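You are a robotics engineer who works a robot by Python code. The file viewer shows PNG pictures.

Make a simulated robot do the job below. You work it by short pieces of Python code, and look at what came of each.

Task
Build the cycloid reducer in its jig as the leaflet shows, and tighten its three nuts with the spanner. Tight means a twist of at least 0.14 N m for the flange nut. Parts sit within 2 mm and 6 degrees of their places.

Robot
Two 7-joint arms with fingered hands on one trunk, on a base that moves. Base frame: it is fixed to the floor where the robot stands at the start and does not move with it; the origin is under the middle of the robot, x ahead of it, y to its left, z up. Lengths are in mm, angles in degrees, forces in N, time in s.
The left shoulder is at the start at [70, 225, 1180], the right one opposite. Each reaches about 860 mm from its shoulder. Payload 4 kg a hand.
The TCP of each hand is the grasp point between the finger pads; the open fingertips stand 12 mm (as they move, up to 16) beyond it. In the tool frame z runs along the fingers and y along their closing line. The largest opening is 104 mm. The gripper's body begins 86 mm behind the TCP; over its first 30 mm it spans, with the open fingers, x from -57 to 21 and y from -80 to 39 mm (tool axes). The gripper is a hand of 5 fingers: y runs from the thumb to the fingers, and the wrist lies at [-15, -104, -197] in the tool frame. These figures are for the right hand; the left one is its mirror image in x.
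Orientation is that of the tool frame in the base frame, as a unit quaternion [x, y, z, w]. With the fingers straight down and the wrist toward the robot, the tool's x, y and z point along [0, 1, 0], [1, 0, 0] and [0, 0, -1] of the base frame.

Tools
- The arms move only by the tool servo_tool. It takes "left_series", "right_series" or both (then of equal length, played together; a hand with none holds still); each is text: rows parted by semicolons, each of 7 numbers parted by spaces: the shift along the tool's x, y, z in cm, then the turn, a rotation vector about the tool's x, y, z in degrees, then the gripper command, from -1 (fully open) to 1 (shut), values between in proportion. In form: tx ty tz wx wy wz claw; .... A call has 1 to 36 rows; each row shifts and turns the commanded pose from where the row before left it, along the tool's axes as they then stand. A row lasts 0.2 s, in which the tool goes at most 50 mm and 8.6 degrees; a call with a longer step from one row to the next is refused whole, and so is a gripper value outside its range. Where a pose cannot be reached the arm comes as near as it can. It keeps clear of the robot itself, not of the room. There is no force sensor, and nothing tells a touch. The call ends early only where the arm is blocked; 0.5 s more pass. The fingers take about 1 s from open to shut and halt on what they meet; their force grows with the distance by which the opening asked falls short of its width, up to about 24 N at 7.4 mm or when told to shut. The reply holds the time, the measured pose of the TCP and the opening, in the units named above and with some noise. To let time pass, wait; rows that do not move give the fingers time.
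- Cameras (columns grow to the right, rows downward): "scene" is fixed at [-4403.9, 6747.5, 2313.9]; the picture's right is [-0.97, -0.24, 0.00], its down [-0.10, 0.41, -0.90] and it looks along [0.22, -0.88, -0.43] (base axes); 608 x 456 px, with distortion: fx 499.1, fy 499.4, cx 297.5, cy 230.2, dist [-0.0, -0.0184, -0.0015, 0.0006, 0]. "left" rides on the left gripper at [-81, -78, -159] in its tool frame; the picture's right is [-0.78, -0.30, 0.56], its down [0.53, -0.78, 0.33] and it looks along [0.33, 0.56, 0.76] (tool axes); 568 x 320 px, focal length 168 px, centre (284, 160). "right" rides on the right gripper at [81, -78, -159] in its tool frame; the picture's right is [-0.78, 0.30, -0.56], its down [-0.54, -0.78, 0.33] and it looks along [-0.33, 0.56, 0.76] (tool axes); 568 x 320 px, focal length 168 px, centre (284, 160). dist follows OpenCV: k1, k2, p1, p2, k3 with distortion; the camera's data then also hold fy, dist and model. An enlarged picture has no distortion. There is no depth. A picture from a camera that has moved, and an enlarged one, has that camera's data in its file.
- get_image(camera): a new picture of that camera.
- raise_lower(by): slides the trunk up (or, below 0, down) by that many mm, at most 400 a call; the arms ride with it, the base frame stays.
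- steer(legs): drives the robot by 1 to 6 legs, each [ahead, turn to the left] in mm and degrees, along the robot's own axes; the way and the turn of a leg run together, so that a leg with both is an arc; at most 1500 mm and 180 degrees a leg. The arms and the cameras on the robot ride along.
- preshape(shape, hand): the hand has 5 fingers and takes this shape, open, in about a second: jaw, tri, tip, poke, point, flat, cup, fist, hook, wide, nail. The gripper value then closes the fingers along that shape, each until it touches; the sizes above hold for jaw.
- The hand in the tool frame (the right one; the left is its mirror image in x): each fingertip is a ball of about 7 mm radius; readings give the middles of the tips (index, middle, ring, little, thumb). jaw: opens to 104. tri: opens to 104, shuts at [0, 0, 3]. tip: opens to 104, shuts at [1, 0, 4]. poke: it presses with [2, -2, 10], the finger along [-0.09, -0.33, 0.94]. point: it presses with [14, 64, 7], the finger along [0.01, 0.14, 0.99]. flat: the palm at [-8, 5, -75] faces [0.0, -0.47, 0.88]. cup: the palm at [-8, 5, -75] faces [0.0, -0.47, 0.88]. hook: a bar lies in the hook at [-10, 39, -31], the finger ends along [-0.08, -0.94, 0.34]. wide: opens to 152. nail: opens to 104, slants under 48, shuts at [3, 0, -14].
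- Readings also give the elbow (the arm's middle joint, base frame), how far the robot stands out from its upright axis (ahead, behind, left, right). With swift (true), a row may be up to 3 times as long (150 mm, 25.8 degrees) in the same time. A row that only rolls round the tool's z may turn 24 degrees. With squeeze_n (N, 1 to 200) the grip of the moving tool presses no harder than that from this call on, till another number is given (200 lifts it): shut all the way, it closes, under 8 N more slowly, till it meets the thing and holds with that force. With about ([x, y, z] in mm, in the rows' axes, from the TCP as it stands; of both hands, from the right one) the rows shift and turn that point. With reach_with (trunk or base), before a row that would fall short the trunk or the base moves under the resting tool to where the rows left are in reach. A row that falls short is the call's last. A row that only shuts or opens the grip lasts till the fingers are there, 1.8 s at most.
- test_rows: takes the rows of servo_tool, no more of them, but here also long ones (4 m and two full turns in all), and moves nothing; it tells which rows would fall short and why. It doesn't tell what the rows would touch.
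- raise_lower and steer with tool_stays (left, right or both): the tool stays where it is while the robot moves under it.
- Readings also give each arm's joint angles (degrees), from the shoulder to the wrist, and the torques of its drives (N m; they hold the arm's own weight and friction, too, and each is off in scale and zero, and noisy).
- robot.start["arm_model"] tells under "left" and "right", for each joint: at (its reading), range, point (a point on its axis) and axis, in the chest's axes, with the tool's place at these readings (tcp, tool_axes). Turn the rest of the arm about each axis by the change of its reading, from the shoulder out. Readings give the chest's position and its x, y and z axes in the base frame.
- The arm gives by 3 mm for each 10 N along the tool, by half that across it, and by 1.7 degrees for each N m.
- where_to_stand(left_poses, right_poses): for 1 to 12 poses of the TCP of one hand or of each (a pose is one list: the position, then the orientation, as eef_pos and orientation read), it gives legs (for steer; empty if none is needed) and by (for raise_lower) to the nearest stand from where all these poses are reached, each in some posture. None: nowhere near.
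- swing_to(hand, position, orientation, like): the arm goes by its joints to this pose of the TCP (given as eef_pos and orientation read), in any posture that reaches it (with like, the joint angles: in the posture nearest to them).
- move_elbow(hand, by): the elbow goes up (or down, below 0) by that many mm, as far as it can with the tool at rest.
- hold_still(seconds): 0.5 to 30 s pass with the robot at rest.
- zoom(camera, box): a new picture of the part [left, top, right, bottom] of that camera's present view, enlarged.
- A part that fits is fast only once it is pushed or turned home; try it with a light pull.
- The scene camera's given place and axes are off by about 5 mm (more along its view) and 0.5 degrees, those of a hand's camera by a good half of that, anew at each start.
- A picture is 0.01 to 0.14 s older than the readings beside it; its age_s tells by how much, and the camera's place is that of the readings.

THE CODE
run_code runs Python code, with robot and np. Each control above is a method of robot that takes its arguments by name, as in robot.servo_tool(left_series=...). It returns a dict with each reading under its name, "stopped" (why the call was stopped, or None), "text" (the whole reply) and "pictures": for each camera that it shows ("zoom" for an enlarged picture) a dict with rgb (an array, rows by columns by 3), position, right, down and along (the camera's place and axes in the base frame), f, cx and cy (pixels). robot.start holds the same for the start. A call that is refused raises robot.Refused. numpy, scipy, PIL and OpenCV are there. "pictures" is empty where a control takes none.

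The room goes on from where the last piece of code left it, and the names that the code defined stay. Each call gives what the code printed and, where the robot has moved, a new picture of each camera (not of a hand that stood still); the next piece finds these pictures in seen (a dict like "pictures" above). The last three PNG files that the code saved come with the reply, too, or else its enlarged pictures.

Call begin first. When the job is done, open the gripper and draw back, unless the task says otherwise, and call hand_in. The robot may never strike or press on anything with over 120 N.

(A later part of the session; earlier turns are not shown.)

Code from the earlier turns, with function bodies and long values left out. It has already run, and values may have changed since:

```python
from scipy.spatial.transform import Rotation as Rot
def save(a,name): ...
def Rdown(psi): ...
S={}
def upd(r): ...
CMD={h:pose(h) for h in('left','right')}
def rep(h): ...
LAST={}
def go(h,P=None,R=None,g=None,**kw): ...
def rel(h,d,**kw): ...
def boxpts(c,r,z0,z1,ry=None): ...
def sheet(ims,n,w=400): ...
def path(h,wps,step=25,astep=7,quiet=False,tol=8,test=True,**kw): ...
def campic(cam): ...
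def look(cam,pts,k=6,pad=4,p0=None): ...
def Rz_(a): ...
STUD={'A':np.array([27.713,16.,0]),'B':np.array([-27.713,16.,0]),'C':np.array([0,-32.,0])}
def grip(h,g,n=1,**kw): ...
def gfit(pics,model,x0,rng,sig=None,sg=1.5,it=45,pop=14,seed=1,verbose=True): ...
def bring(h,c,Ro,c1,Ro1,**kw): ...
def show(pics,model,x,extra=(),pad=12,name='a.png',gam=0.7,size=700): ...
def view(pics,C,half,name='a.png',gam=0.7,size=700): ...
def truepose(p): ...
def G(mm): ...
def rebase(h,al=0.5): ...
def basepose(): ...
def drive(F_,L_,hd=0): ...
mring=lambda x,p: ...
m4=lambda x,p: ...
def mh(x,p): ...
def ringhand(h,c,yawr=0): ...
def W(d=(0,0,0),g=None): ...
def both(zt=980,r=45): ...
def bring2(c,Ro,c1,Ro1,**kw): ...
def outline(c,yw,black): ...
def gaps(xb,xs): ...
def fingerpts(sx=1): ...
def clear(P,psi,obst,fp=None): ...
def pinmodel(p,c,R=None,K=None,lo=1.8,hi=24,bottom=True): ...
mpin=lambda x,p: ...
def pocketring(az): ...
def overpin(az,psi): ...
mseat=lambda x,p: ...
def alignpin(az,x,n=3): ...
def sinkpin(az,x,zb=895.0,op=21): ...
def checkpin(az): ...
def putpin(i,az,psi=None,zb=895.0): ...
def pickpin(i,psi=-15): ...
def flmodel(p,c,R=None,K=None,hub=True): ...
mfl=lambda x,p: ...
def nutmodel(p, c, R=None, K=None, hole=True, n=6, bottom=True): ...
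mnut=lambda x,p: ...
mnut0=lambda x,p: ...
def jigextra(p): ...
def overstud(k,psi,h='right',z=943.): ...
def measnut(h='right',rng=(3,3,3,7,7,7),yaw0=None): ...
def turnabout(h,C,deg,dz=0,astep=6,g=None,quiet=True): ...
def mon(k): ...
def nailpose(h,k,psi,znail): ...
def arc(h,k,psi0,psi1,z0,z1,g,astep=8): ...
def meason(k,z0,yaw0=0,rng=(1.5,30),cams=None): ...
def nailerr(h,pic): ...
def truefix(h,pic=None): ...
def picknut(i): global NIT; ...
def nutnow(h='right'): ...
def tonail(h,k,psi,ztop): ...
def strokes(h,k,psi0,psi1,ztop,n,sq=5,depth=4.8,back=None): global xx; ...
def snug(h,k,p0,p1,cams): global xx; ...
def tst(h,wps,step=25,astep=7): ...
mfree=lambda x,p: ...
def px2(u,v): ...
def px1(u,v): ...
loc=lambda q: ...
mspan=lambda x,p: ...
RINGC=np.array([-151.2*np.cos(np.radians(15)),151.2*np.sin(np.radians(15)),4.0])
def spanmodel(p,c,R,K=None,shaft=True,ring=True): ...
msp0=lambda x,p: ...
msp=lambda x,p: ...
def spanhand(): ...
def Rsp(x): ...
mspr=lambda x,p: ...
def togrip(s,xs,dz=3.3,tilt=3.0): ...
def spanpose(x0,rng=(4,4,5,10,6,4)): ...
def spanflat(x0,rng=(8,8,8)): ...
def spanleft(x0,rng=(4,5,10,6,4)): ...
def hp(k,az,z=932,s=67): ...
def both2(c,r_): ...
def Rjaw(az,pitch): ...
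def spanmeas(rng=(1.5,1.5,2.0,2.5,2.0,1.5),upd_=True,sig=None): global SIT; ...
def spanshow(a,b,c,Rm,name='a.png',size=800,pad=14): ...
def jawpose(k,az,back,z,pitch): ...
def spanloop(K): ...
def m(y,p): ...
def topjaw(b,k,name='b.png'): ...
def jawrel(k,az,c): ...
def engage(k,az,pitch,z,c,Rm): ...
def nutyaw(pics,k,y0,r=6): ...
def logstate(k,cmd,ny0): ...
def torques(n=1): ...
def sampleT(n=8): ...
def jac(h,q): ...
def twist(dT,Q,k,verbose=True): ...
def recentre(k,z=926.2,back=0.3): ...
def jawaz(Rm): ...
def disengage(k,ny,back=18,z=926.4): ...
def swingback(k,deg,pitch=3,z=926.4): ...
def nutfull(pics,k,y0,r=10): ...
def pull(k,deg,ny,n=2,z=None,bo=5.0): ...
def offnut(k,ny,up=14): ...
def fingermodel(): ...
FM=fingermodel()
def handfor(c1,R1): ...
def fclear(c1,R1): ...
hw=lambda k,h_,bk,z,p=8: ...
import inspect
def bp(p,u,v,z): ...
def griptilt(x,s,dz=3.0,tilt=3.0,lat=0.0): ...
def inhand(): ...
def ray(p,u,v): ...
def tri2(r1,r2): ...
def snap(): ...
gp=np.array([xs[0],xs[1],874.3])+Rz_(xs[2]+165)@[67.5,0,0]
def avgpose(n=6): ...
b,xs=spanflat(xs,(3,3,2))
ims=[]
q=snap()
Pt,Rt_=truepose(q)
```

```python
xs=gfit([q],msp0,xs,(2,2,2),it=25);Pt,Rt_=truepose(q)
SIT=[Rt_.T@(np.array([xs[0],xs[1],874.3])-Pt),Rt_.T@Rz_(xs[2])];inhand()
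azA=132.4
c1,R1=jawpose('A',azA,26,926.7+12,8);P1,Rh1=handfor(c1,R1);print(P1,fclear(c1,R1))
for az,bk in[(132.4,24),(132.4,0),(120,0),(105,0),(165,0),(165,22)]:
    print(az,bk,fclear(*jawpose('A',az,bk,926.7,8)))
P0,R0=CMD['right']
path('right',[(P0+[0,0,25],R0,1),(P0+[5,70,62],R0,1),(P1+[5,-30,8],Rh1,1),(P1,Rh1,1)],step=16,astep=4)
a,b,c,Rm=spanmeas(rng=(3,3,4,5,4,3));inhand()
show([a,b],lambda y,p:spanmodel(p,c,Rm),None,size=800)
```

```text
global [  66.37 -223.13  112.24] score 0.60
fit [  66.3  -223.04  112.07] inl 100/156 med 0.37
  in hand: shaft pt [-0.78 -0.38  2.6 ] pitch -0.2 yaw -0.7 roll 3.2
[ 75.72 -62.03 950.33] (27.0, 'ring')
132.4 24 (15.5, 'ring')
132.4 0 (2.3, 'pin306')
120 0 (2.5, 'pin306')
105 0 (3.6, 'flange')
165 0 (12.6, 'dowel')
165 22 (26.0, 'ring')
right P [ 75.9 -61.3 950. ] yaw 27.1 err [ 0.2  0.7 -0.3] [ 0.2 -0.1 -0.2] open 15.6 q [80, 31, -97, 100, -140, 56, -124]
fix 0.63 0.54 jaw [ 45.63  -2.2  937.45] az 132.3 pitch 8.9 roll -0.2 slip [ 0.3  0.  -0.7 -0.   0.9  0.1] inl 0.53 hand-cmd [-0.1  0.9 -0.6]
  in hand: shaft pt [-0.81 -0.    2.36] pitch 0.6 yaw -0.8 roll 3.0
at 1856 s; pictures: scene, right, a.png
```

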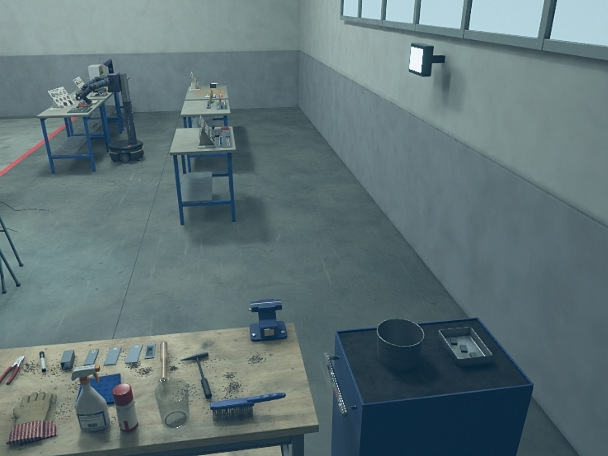

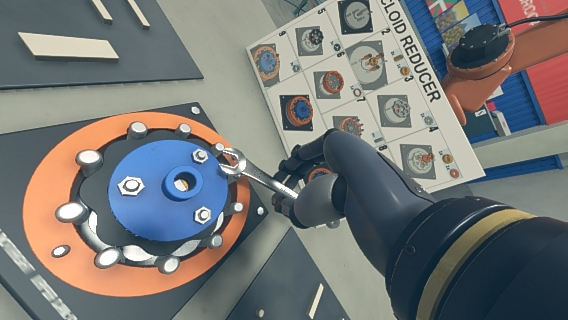

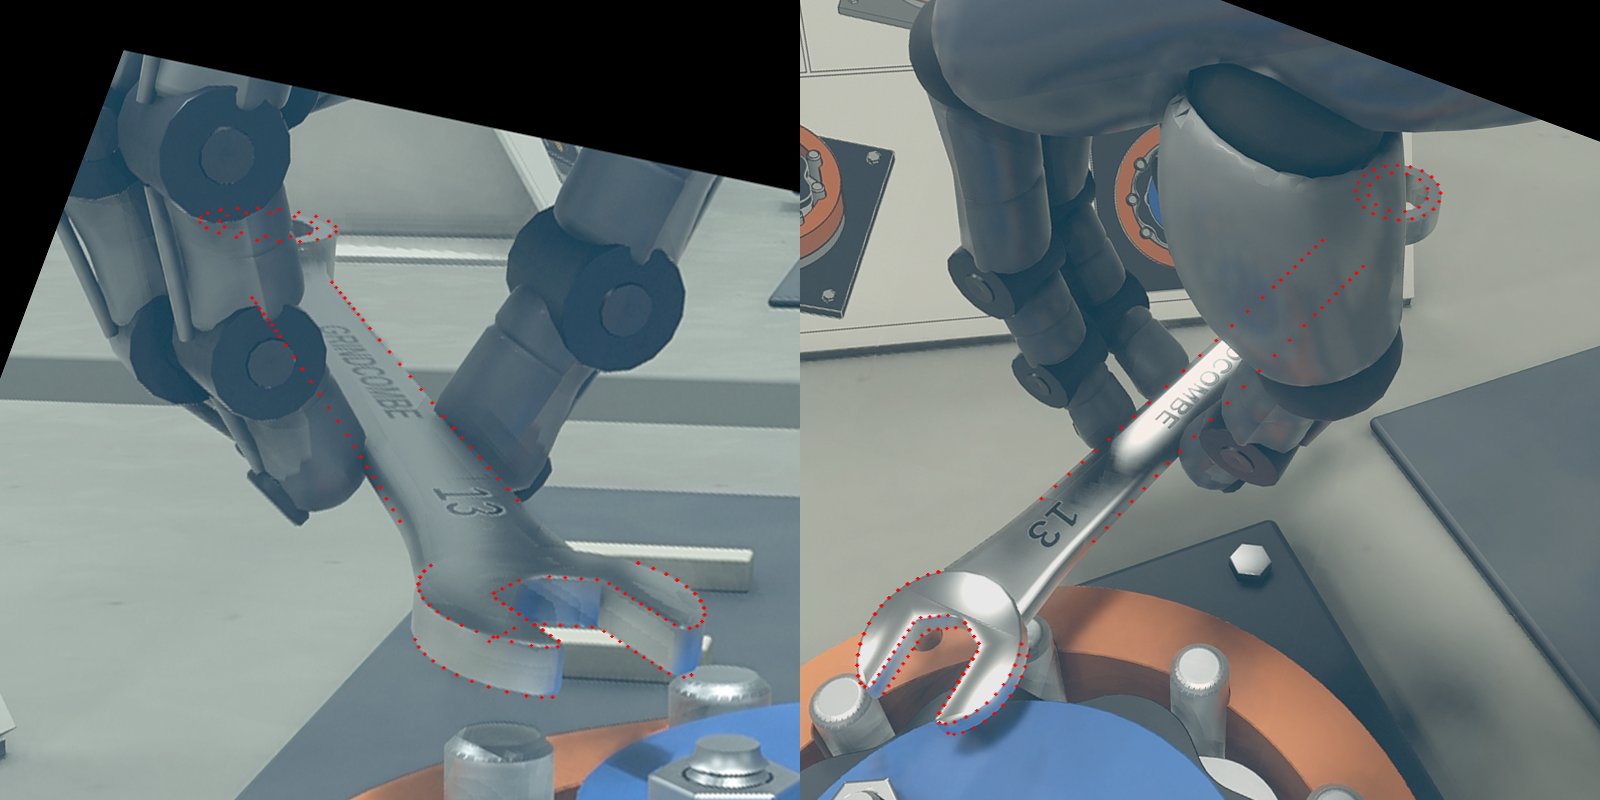

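```python
xn=nutfull([a,b],'A',12.4);ny=xn[1];print(xn);azA=ny+120
c1,R1=jawpose('A',azA,21,927.2,9);bring('right',c,Rm,c1,R1,step=3,astep=3,quiet=True)
a,b,c,Rm=spanmeas(rng=(1.5,1.5,1.5,1.5,1.5,1.5))
a,b,c,Rm=engage('A',azA,9,926.7,c,Rm);inhand()
view([a,b],[*STUD['A'][:2],926],30,size=800)
```

```text
nut A [928.64  12.27] inl 0.79
[928.64  12.27]
fix 0.59 0.54 jaw [ 42.67   0.85 927.34] az 130.8 pitch 9.1 roll -0.5 slip [ 1.   1.   0.1 -0.4  0.1 -1.6] inl 0.53 hand-cmd [-0.1  0.4 -0.5]
fix 0.58 0.57 jaw [ 36.6    3.43 927.03] az 133.3 pitch 7.9 roll -1.4 slip [-1.3 -0.9  0.2 -1.4 -1.   0.9] inl 0.51 hand-cmd [ 0.4 -0.4 -0.5]
   along -15.28 side 1.88
fix 0.59 0.54 jaw [ 38.66   6.2  927.7 ] az 131.1 pitch 7.8 roll -0.8 slip [ 1.3  1.   1.1 -0.7 -1.1 -0.8] inl 0.40 hand-cmd [ 0.  -0.6 -0.7]
   along -14.62 side -1.51
fix 0.56 0.54 jaw [ 36.49   4.55 927.88] az 132.8 pitch 8.5 roll 1.3 slip [-0.7 -0.2  1.   1.2 -0.7  0.5] inl 0.52 hand-cmd [-0.3 -1.  -0.4]
   along -14.38 side 1.21
fix 0.58 0.55 jaw [ 37.68   5.32 927.31] az 132.3 pitch 8.0 roll -2.0 slip [ 0.5 -0.3  0.3 -1.9 -0.9 -0.3] inl 0.39 hand-cmd [-0.3 -0.5 -0.2]
   along -14.60 side -0.19
fix 0.57 0.58 jaw [ 34.18   8.47 927.86] az 132.1 pitch 7.3 roll -0.9 slip [-0.5  0.2  1.4  1.1 -0.9 -0.2] inl 0.48 hand-cmd [ 0.5 -1.5 -0.6]
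   along -9.92 side 0.28
fix 0.61 0.58 jaw [ 27.63  16.08 927.64] az 132.6 pitch 7.1 roll -0.2 slip [-0.3 -0.  -0.2  0.7 -0.1  0.5] inl 0.46 hand-cmd [ 0.4 -1.  -0.1]
   along 0.12 side 0.01
  in hand: shaft pt [-0.63 -0.88  3.89] pitch -4.0 yaw 0.4 roll 2.8
at 1864 s; pictures: scene, right, a.png
```

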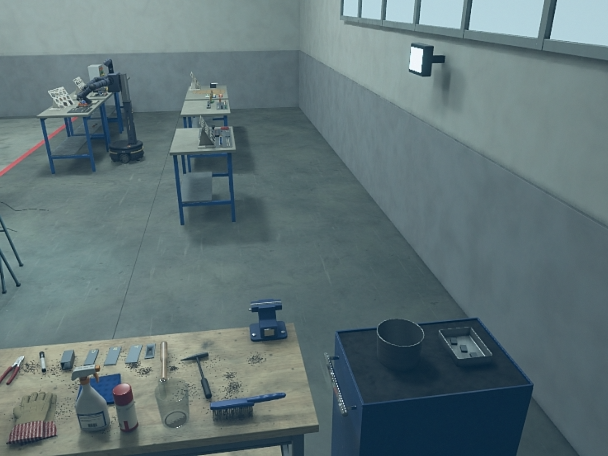

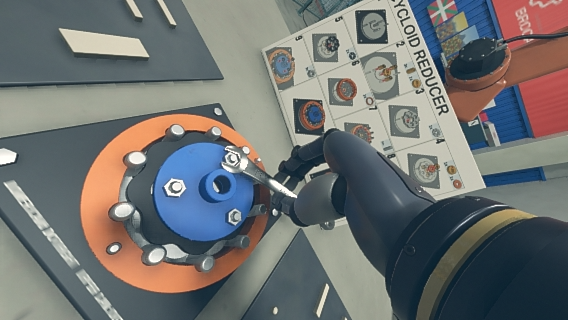

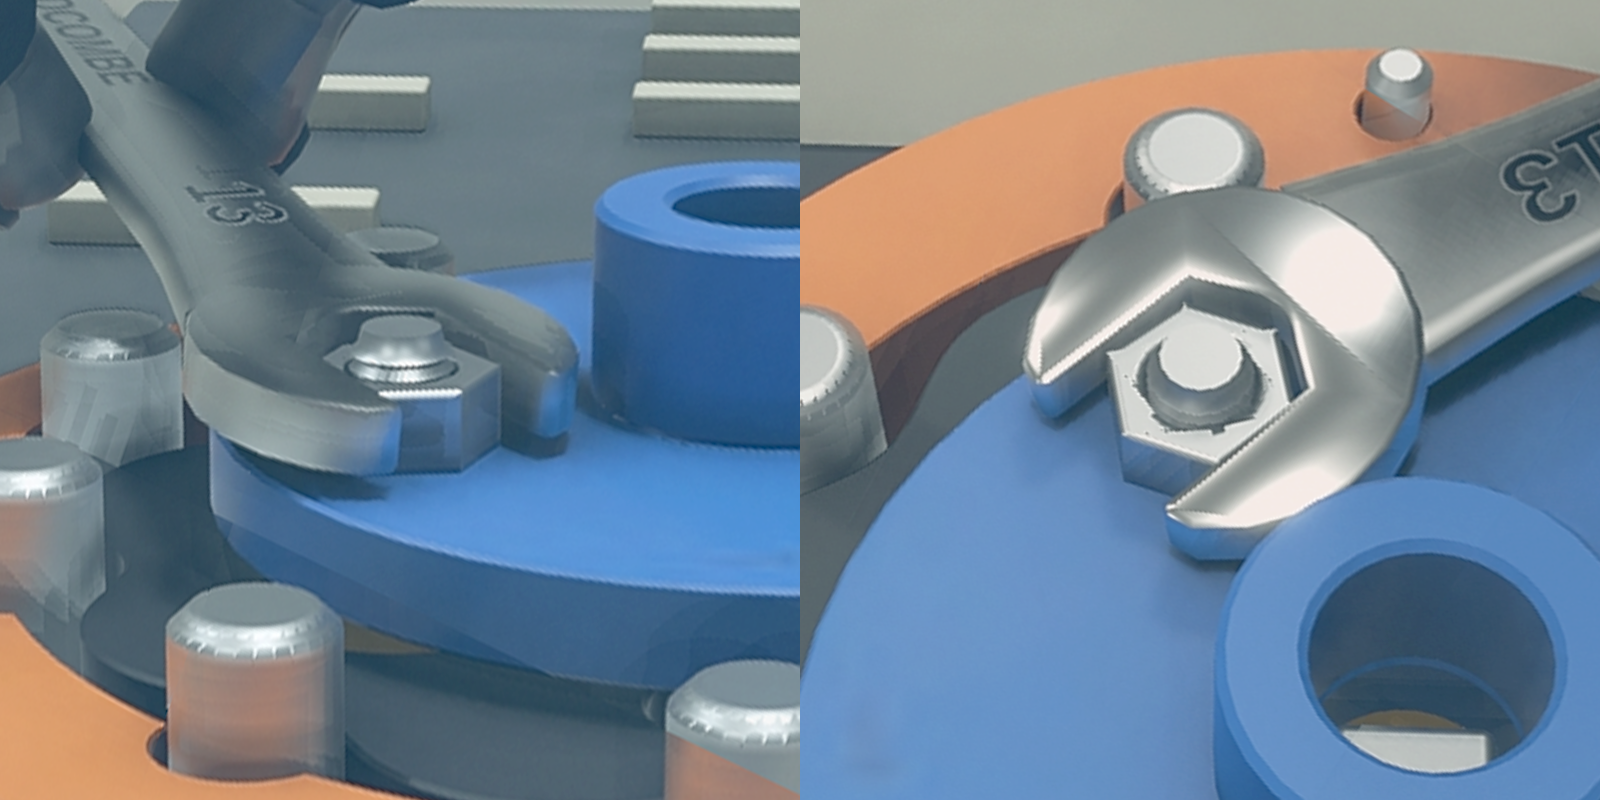

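```python
for az in(132,120,112,105):print(az,fclear(*jawpose('A',az,0,927.0,7.1)))
b1,b2,ny=pull('A',27,ny,z=927.1);inhand()
a,b=LAST['sp'][:2];view([a,b],[*STUD['A'][:2],926],30,size=800)
```

```text
132 (3.0, 'pin306')
120 (3.1, 'pin306')
112 (6.1, 'pin306')
105 (4.7, 'flange')
fix 0.57 0.61 jaw [ 27.56  16.01 927.2 ] az 105.8 pitch 6.4 roll 1.1 slip [-0.2  0.1 -0.1  1.  -0.4  0.3] inl 0.61 hand-cmd [ 0.4 -0.9 -0.3]
fix 0.54 0.58 jaw [ 27.66  16.02 927.11] az 110.7 pitch 6.4 roll 1.9 slip [-0.5  0.1 -0.3  0.7 -0.   0.2] inl 0.58 hand-cmd [ 0.6 -1.  -0. ]
== nut A: 12.3 -> about -11.0; spanner loaded 105.8 free 110.7
  force [-1.91  0.17  0.72] twist 0.026 +-0.039 | pure push 1.59 N = 0.107 Nm res [ 0.23 -0.16 -0.2   0.14 -0.03  0.01  0.01]
  force [-1.07  0.2   0.11] twist 0.063 +-0.039 | pure push 1.05 N = 0.071 Nm res [ 0.13  0.17 -0.05  0.03  0.   -0.01  0.  ]
  in hand: shaft pt [-0.35 -0.99  4.24] pitch -4.1 yaw -0.2 roll 4.5
at 1872 s; pictures: scene, right, a.png
```

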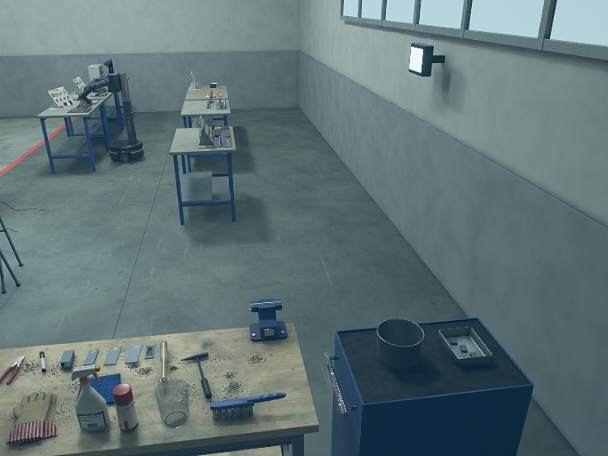

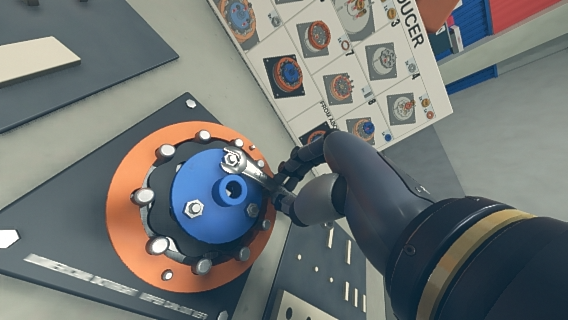

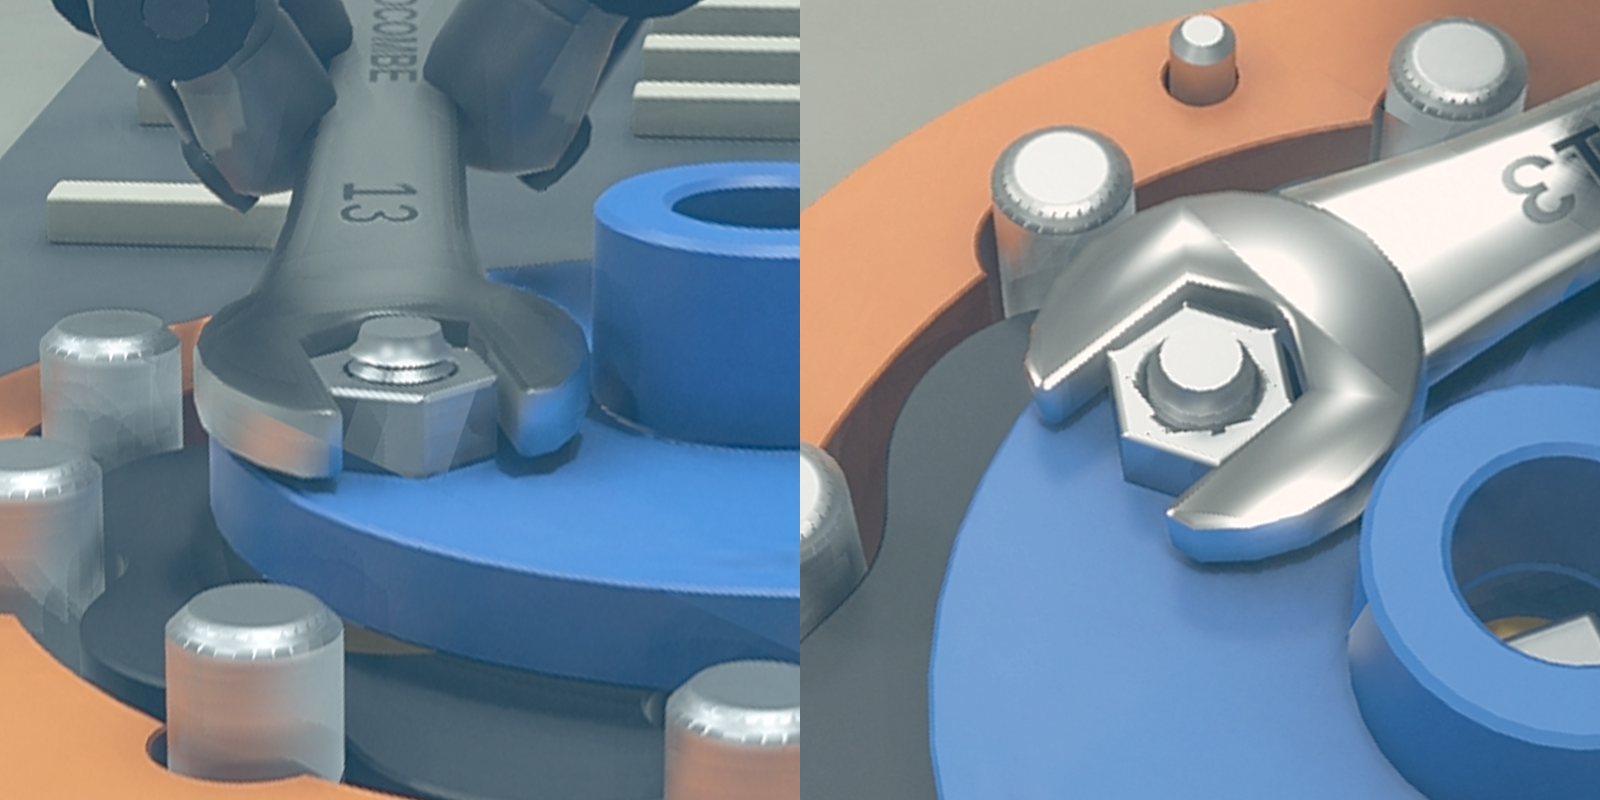

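```python
a,b,c,Rm,Pt,Rt_=LAST['sp'];az=jawaz(Rm)
rel('right',Rz_(az)@[-20,0,0],step=2.5,quiet=True)
a,b,c,Rm=spanmeas(rng=(2,2,2,2,2,3));print(jawrel('A',az,c));assert jawrel('A',az,c)[0]<-17;inhand()
xn=nutfull([a,b],'A',ny);ny=xn[1];azA=ny+180
a,b,c,Rm=swingback('A',azA-jawaz(Rm),z=926.4);inhand()
a,b,c,Rm=engage('A',azA,6.5,926.7,c,Rm);inhand()
view([a,b],[*STUD['A'][:2],926],30,size=800)
```

```text
fix 0.57 0.55 jaw [ 35.31  -2.18 929.3 ] az 109.9 pitch 4.1 roll 2.2 slip [ 0.9  0.4  2.3  0.3 -2.3 -0.7] inl 0.62 hand-cmd [ 0.3 -0.9 -0.2]
[-19.69  -0.68 929.3 ]
  in hand: shaft pt [-0.28 -0.96  4.41] pitch -6.1 yaw 0.7 roll 5.4
nut A [928.65 -10.24] inl 0.72
Traceback (most recent call last):
  File "code233", line 5, in <module>
    a,b,c,Rm=swingback('A',azA-jawaz(Rm),z=926.4);inhand()
             ~~~~~~~~~^^^^^^^^^^^^^^^^^^^^^^^^^^^
  File "code191", line 13, in swingback
    turnabout('right',Cc,deg,dz=z+0.8-c[2],astep=5)
    ~~~~~~~~~^^^^^^^^^^^^^^^^^^^^^^^^^^^^^^^^^^^^^^
  File "code130", line 6, in turnabout
    return path(h,w,astep=astep+.5,quiet=quiet)
  File "code14", line 9, in path
    raise RuntimeError('reach: '+t['text'][:400])
RuntimeError: reach: right hand would fall short: row 12 (row 12: joint 7 at its end (1 is at the shoulder); short by 7.0 mm and 5.0 degrees; another posture of the arm reaches the last pose; with reach_with the robot looks for a place from which the rows are in reach)
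right fingertips at the last pose, as now bent (base frame): [[748.0, 120.0, 932.0], [765.0, 118.0, 936.0], [768.0, 96.0, 1005.0], [779.0, 95.0, 1012.0
at 1874 s; pictures: scene, right, 10853_zoom.png, 10854_zoom.png, 10855_zoom.png
```

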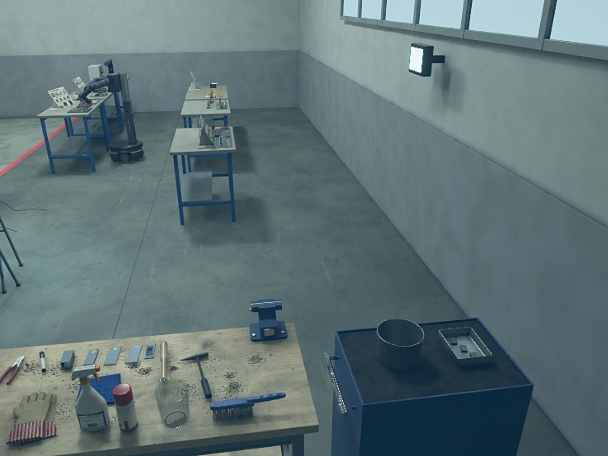

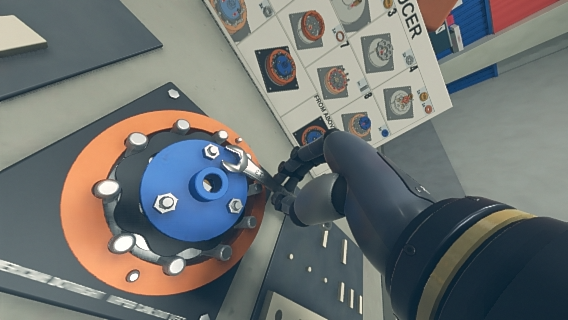

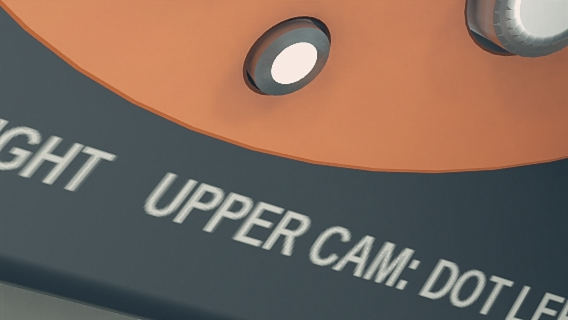

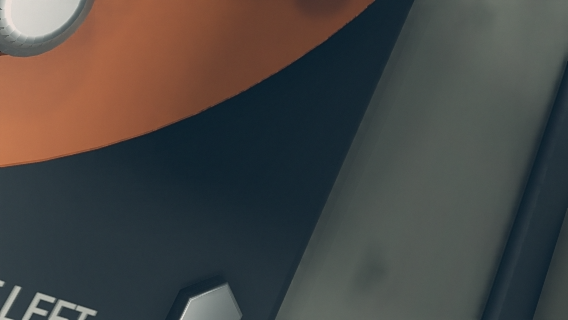

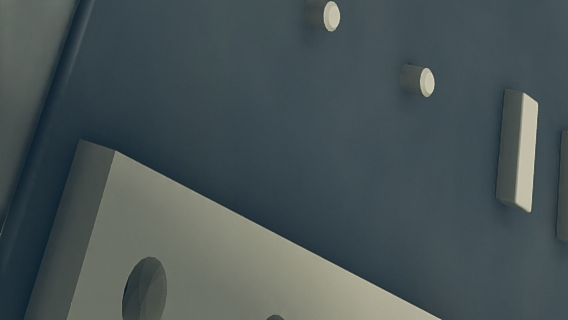

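```python
P0,R0=CMD['right']
ct=np.array([78,-220,874.3]);Pd,Rd=handfor(ct,Rjaw(105,1.5))
X=Pd+FM[0]@Rd.T;print(Pd,'low',(X[:,2]-FM[1]).min())
path('right',[(P0+[1,-6,7],R0,1),(P0+[12,-70,7],R0,1),(Pd+[0,60,35],Rd,1),(Pd+[0,0,14],Rd,1)],step=15,astep=4)
rebase('right');q=look('right',boxpts([80,-222],35,865,905)+boxpts([80,-350],35,865,905))
Pt,Rt_=truepose(q);c=Pt+Rt_@SIT[0];Rm=Rt_@SIT[1]
show([q],lambda y,p:spanmodel(p,c,Rm),None,size=900)
```

```text
[  78.51 -287.11  880.43] low 865.4382955751173
right P [  77.7 -288.8  892.7] yaw 0.7 err [-0.8 -1.7 -1.7] [ 0.1  0.  -0.1] open 9.9 q [74, 54, -98, 100, -149, 54, -112]
at 1878 s; pictures: scene, right, a.png
```

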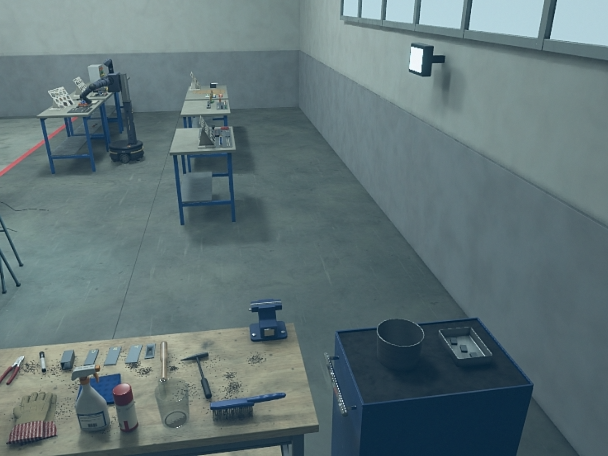

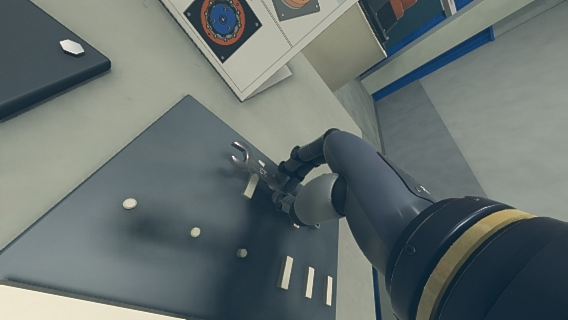

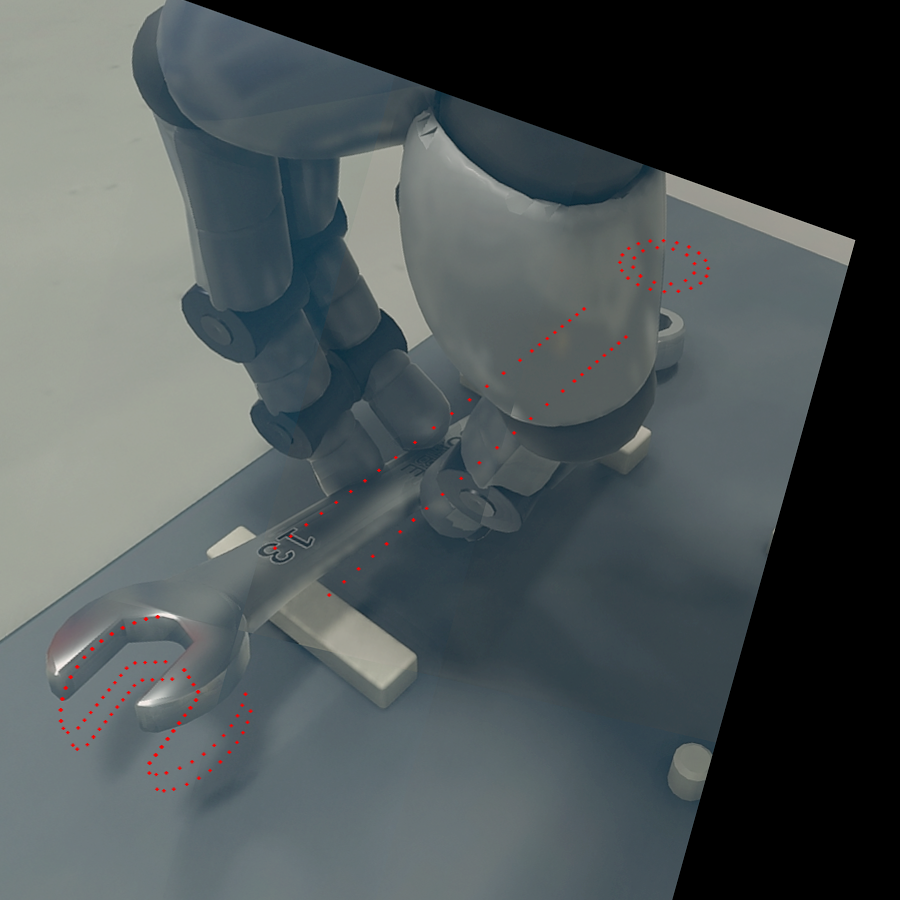

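```python
ims=[]
rel('right',[0,0,-7],step=3.5,quiet=True);snap()
for o in(13,17,22):grip('right',G(o),1)
snap();grip('right',G(28),1);q=snap()
save(sheet(ims,3,600),'a.png');rep('right')
```

```text
right P [  78.8 -286.9  887.1] yaw 0.6 err [-0.1  1.5 -0.2] [-0.1 -0.1 -0.1] open 27.3 q [73, 53, -98, 99, -150, 53, -112]
at 1881 s; pictures: scene, right, a.png
```

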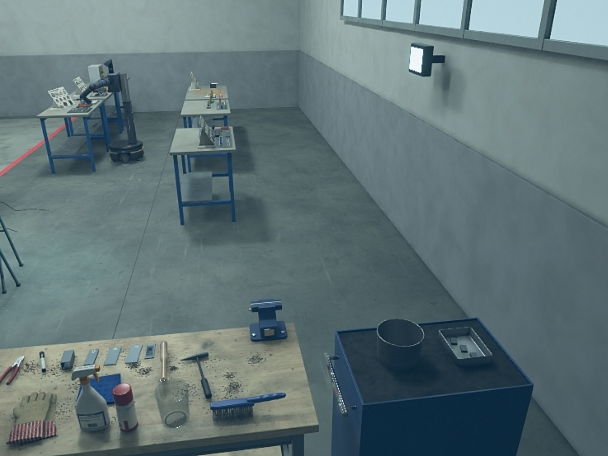

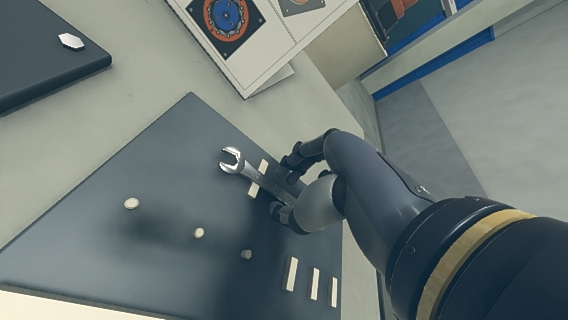

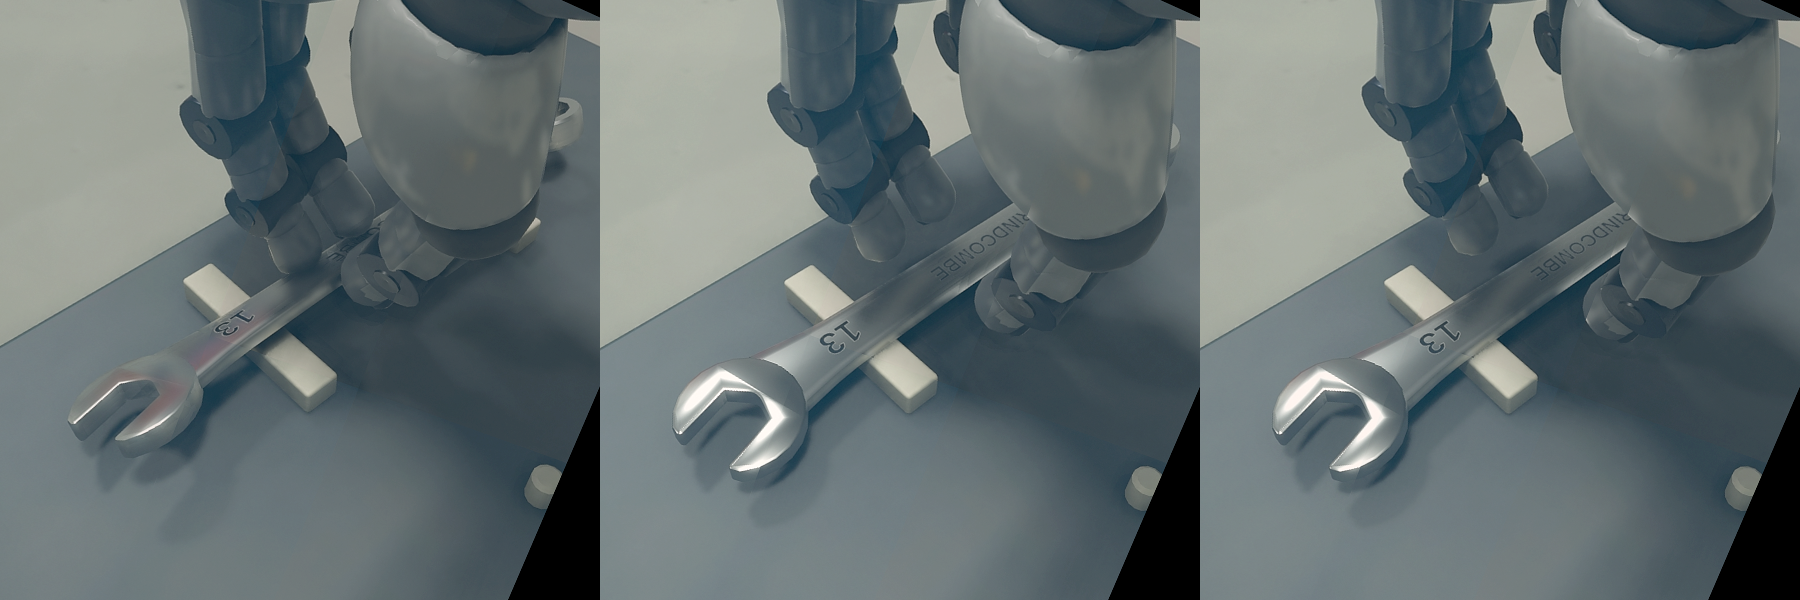

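```python
def togrip2(s,xs,dz=2.6,tilt=3.0,pb=3.0):
    for i in range(2):
        bb,xs=spanflat(xs,(3,3,2) if i else (8,8,8));Pt,Rt_=truepose(bb)
        gp=np.array([xs[0],xs[1],874.3])+Rz_(xs[2]+165)@[s,0,0]
        Rm=Rz_(xs[2]-15)@Rot.from_euler('y',-pb,degrees=True).as_matrix()@Rdown(-90)@Rot.from_euler('x',-tilt,degrees=True).as_matrix()
        d=gp-Rm@[0,0.3,dz]-Pt;print(gp,d)
        go('right',CMD['right'][0]+d,Rm,step=2,astep=2,quiet=True)
    return xs
def handmeas(show_=False):
    global SIT
    Pn,Rn=CMD['right'];c0=Pn+Rn@SIT[0];r0=c0+Rn@SIT[1]@RINGC
    q=look('right',boxpts(c0[:2],25,c0[2]-15,c0[2]+15)+boxpts(r0[:2],22,r0[2]-15,r0[2]+15));Pt,Rt_=truepose(q)
    g0=SIT0[0]+SIT0[1]@Rz_(165)@[68,0,0]
    def f(y):
        D=Rot.from_euler('YX',[y[2],y[3]],degrees=True).as_matrix();return g0+[y[0],0,y[1]]+D@(SIT0[0]-g0),D@SIT0[1]
    m=lambda y,p:spanmodel(p,Pt+Rt_@f(y)[0],Rt_@f(y)[1])
    y=gfit([q],m,LAST.get('hy',np.zeros(4)),(1.5,1.5,4,5),it=25,verbose=False,sig=np.array([1,0.7,3,3]));LAST['hy']=y
    SIT=list(f(y));print('t %.0f'%S['time_s'],'slip',y.round(2),'inl %.2f'%LAST['inl'],'open',S['right_opening'],end='');inhand()
    if show_:show([q],m,y,size=800)
    return q
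xs=togrip2(69.5,[80,-219,105]);b,xs=spanflat(xs,(3,3,2));Pt,Rt_=truepose(b)
SIT=[Rt_.T@(np.array([xs[0],xs[1],874.3])-Pt),Rt_.T@Rz_(xs[2])];inhand();rep('right')
show([b],msp0,xs,size=800)
```

```text
global [  79.37 -219.31  105.81] score 0.58
fit [  79.32 -219.32  105.8 ] inl 81/156 med 0.61
[  80.29 -288.81  874.3 ] [ 0.93 -2.44 -9.92]
global [  79.94 -220.64  105.08] score 0.62
fit [  79.92 -220.57  105.  ] inl 91/156 med 0.51
[  79.91 -290.07  874.3 ] [-0.68  0.59 -1.44]
global [  78.19 -219.49  105.04] score 0.62
fit [  78.13 -219.46  105.02] inl 91/156 med 0.56
  in hand: shaft pt [ 1.48 -0.47  3.68] pitch 3.2 yaw -0.0 roll 2.9
right P [  80.2 -289.4  879. ] yaw -0.1 err [1.3 0.  1.9] [ 0.  -0.1 -0.1] open 25.9 q [72, 56, -97, 95, -139, 41, -116]
at 1883 s; pictures: scene, right, a.png
```

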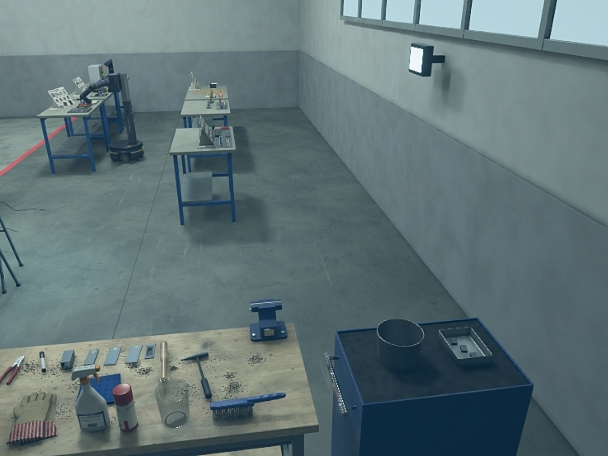

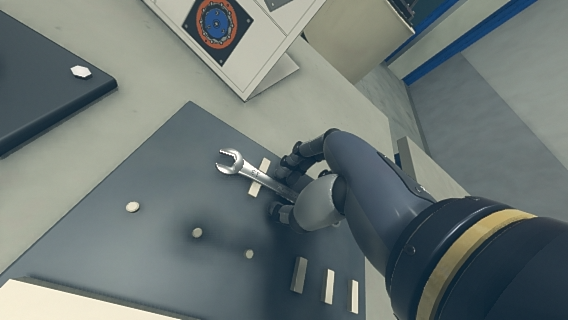

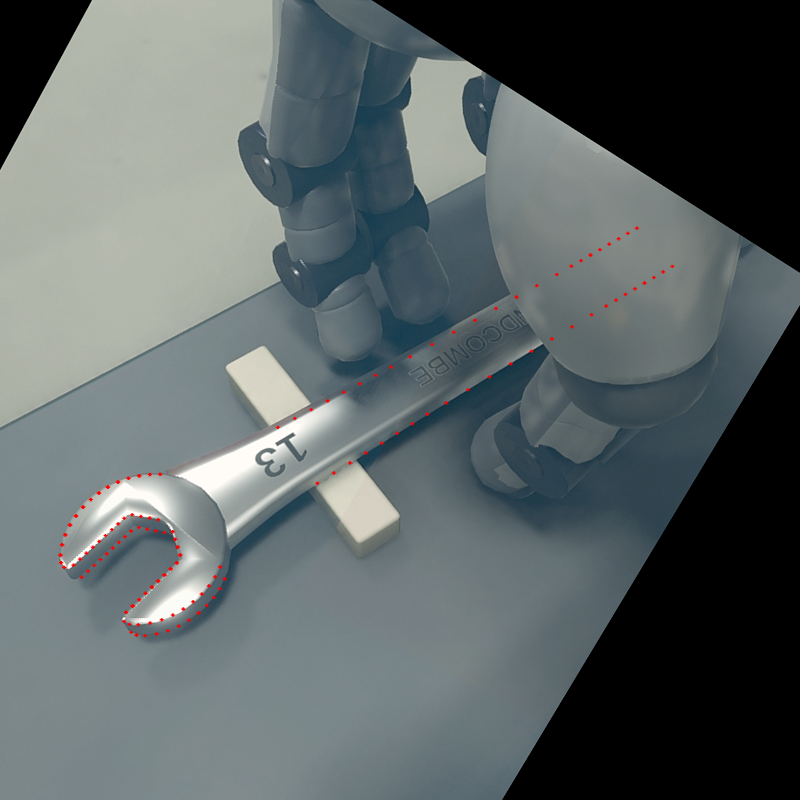

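```python
def avgz(n=4):
    o=[]
    for i in range(n):
        upd(robot.hold_still(seconds=0.5));o.append(truepose(campic('right'))[0])
    o=np.array(o);print('z',o[:,2].round(1));return o.mean(0)
Pm=avgz();dzc=876.9-Pm[2];print(dzc)
if abs(dzc)>0.3:rel('right',[0,0,dzc],quiet=True);Pm=avgz()
grip('right',G(22),1);grip('right',G(18),1);print(S['right_opening'],S['right_fingertips'])
grip('right',1,3,squeeze_n=9);print(S['right_opening'],S['right_fingertips'])
b,xs=spanflat(xs,(3,3,2));Pt,Rt_=truepose(b)
zs=874.3+Pt[2]-Pm[2]
SIT0=[Rt_.T@(np.array([xs[0],xs[1],874.3])-Pt),Rt_.T@Rz_(xs[2])];SIT=list(SIT0);inhand();LAST['hy']=np.zeros(4)
handmeas()
if S['right_opening']>8:
    rel('right',[0,0,9],step=3,quiet=True);handmeas()
    for i in range(3):
        rel('right',[0,3,1],step=1.5,quiet=True);rel('right',[0,-3,-1],step=1.5,quiet=True);upd(robot.hold_still(seconds=2.5));handmeas(i==2)
    print(S['right_fingertips'])
```

```text
z [877.5 878.6 879.1 877.5]
-1.2782371616027604
z [877.6 877.3 877.2 877.2]
20.8 [[7.5, 16.0, 3.5], [-8.4, 15.9, 3.6], [-24.4, -6.7, -55.5], [-36.3, -7.8, -62.2], [0.0, -18.4, 2.4]]
10.6 [[8.7, 9.6, 4.0], [-9.0, 9.7, 2.5], [-25.0, -7.9, -62.9], [-36.1, -7.4, -68.5], [-0.2, -13.7, 3.3]]
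global [  75.14 -221.7   104.46] score 0.31
fit [  74.79 -221.86  104.63] inl 35/156 med 0.85
Traceback (most recent call last):
  File "code237", line 10, in <module>
    b,xs=spanflat(xs,(3,3,2));Pt,Rt_=truepose(b)
         ~~~~~~~~^^^^^^^^^^^^
  File "code178", line 3, in spanflat
    x=gfit([b],msp0,x0,rng,it=35);assert LAST['inl']>0.25;return b,x
                                         ^^^^^^^^^^^^^^^^
AssertionError
at 1891 s; pictures: scene, right, 10960_zoom.png, 10961_zoom.png, 10962_zoom.png
```

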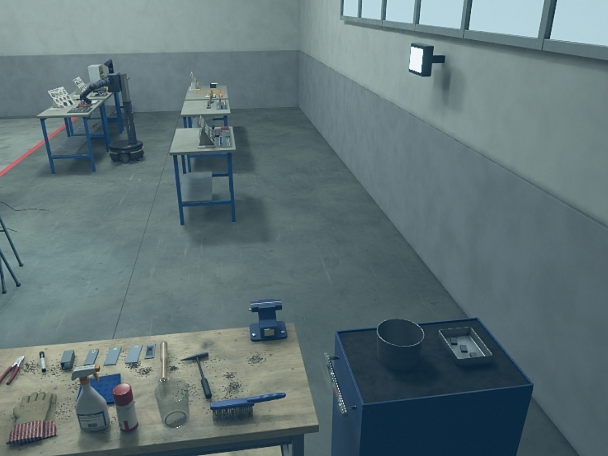

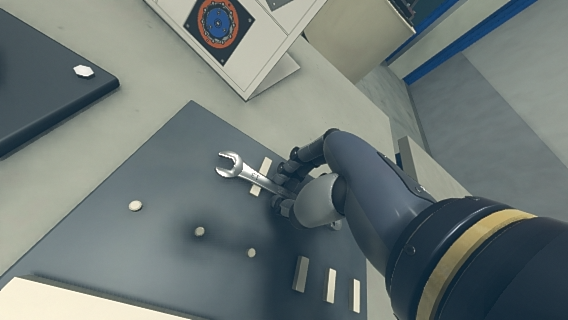

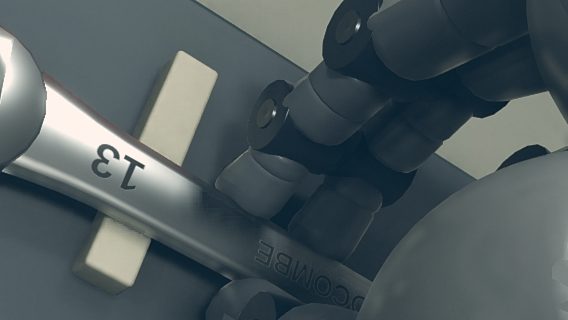

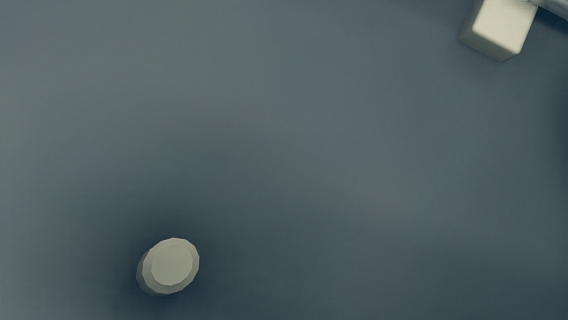

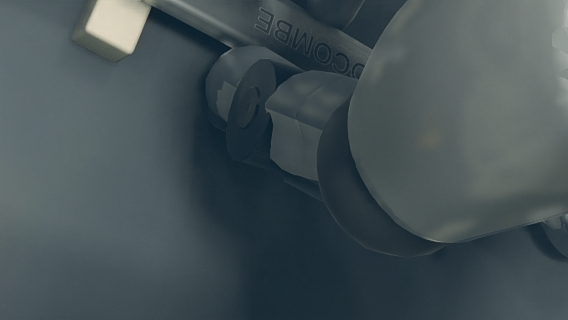

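```python
b,xs=spanflat([76,-220,105],(7,5,4));Pt,Rt_=truepose(b);print(LAST['inl'])
SIT0=[Rt_.T@(np.array([xs[0],xs[1],874.3])-Pt),Rt_.T@Rz_(xs[2])];SIT=list(SIT0);inhand();LAST['hy']=np.zeros(4)
handmeas()
rel('right',[0,0,9],step=3,quiet=True);handmeas()
for i in range(3):
    rel('right',[0,3,1],step=1.5,quiet=True);rel('right',[0,-3,-1],step=1.5,quiet=True);upd(robot.hold_still(seconds=2.0));handmeas(i==2)
print(S['right_fingertips'])
```

```text
global [  73.48 -220.26  105.43] score 0.59
fit [  73.42 -220.21  105.54] inl 96/156 med 0.42
0.6153846153846154
  in hand: shaft pt [ 0.52 -3.51  2.62] pitch 3.2 yaw -0.6 roll 2.9
t 1891 slip [ 0.03 -0.43 -0.34  0.19] inl 0.54 open 10.6  in hand: shaft pt [ 0.54 -3.51  2.18] pitch 3.6 yaw -0.6 roll 3.1
t 1892 slip [-0.19  0.62 -0.28 -0.83] inl 0.55 open 10.5  in hand: shaft pt [ 0.33 -3.51  3.23] pitch 3.5 yaw -0.5 roll 2.1
t 1896 slip [-0.21  0.63 -0.33 -0.81] inl 0.54 open 10.5  in hand: shaft pt [ 0.31 -3.51  3.25] pitch 3.6 yaw -0.5 roll 2.1
t 1900 slip [-0.35  1.69 -0.91 -3.81] inl 0.50 open 9.2  in hand: shaft pt [ 0.17 -3.51  4.3 ] pitch 4.2 yaw -0.4 roll -0.9
t 1904 slip [-0.3   1.72 -0.89 -3.9 ] inl 0.52 open 9.2  in hand: shaft pt [ 0.22 -3.51  4.34] pitch 4.2 yaw -0.4 roll -1.0
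[[8.7, 9.6, 4.0], [-8.2, 10.3, 4.0], [-25.0, -4.9, -65.7], [-36.0, -6.3, -70.0], [-0.2, -13.7, 3.3]]
at 1904 s; pictures: scene, right, a.png
```

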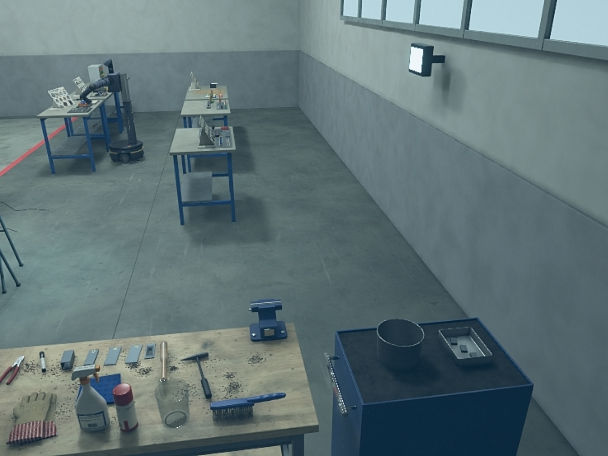

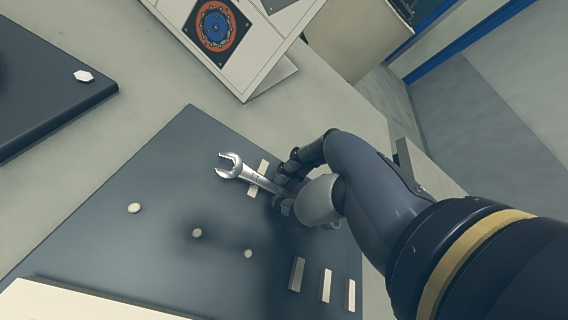

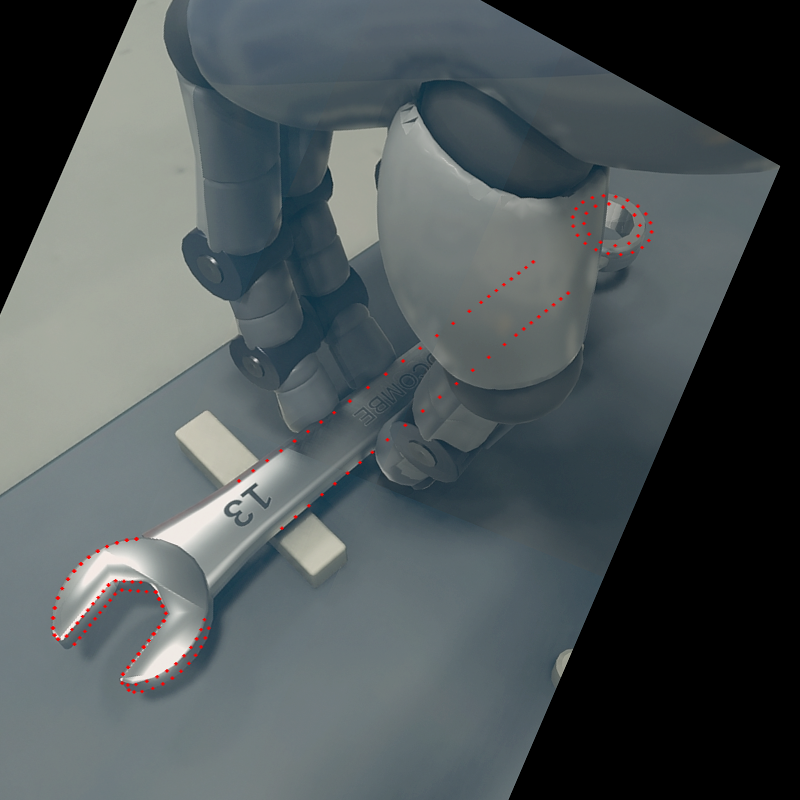

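```python
azA=ny+180;print(azA)
P0,R0=CMD['right']
for pi in(3,5,7):
    Pa,Ra=handfor(*jawpose('A',140,30,945,pi));P1,Rh1=handfor(*jawpose('A',azA,24,938,pi));P2,Rh2=handfor(*jawpose('A',azA,0,926.7,pi));P3,Rh3=handfor(*jawpose('A',azA+3,0,926.7,pi))
    print(pi,tst('right',[(P0+[0,0,25],R0),(P0+[5,70,62],R0),(Pa,Ra),(P1,Rh1),(P2,Rh2),(P3,Rh3)],step=25,astep=7),[fclear(*jawpose('A',az,0,926.8,pi))[0] for az in(170,155,140,130,120,105)])
print([fclear(*jawpose('A',az,0,927,8.5)) for az in(170,155,140,130,120,105)])
```

```text
169.7603098675614
3 (20, 'right hand would fall short: row 15, 16, 17 (row 15: joint 7 at its end (1 is at the shoulder); short by 7.0 mm and 5.0 degrees; another posture of the arm reaches the last pose; with reach_with the robot looks for a pla') [11.8, 10.4, 8.4, 0.6, 0.1, 2.6]
5 (20, 'right hand would fall short: row 15, 16, 17 (row 15: joint 7 at its end (1 is at the shoulder); short by 5.0 mm and 3.0 degrees; another posture of the arm reaches the last pose; with reach_with the robot looks for a pla') [13.8, 12.3, 9.6, 2.6, 2.3, 4.6]
7 (20, 'right hand would fall short: row 16, 17 (row 16: joint 7 at its end (1 is at the shoulder); short by 10.0 mm and 6.0 degrees; another posture of the arm reaches the last pose; with reach_with the robot looks for a place ') [15.6, 13.5, 11.0, 4.6, 4.4, 6.0]
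[(16.9, 'dowel'), (14.6, 'pin342'), (12.1, 'pin306'), (6.3, 'pin306'), (6.2, 'pin306'), (7.3, 'flange')]
at 1904 s; pictures: scene
```

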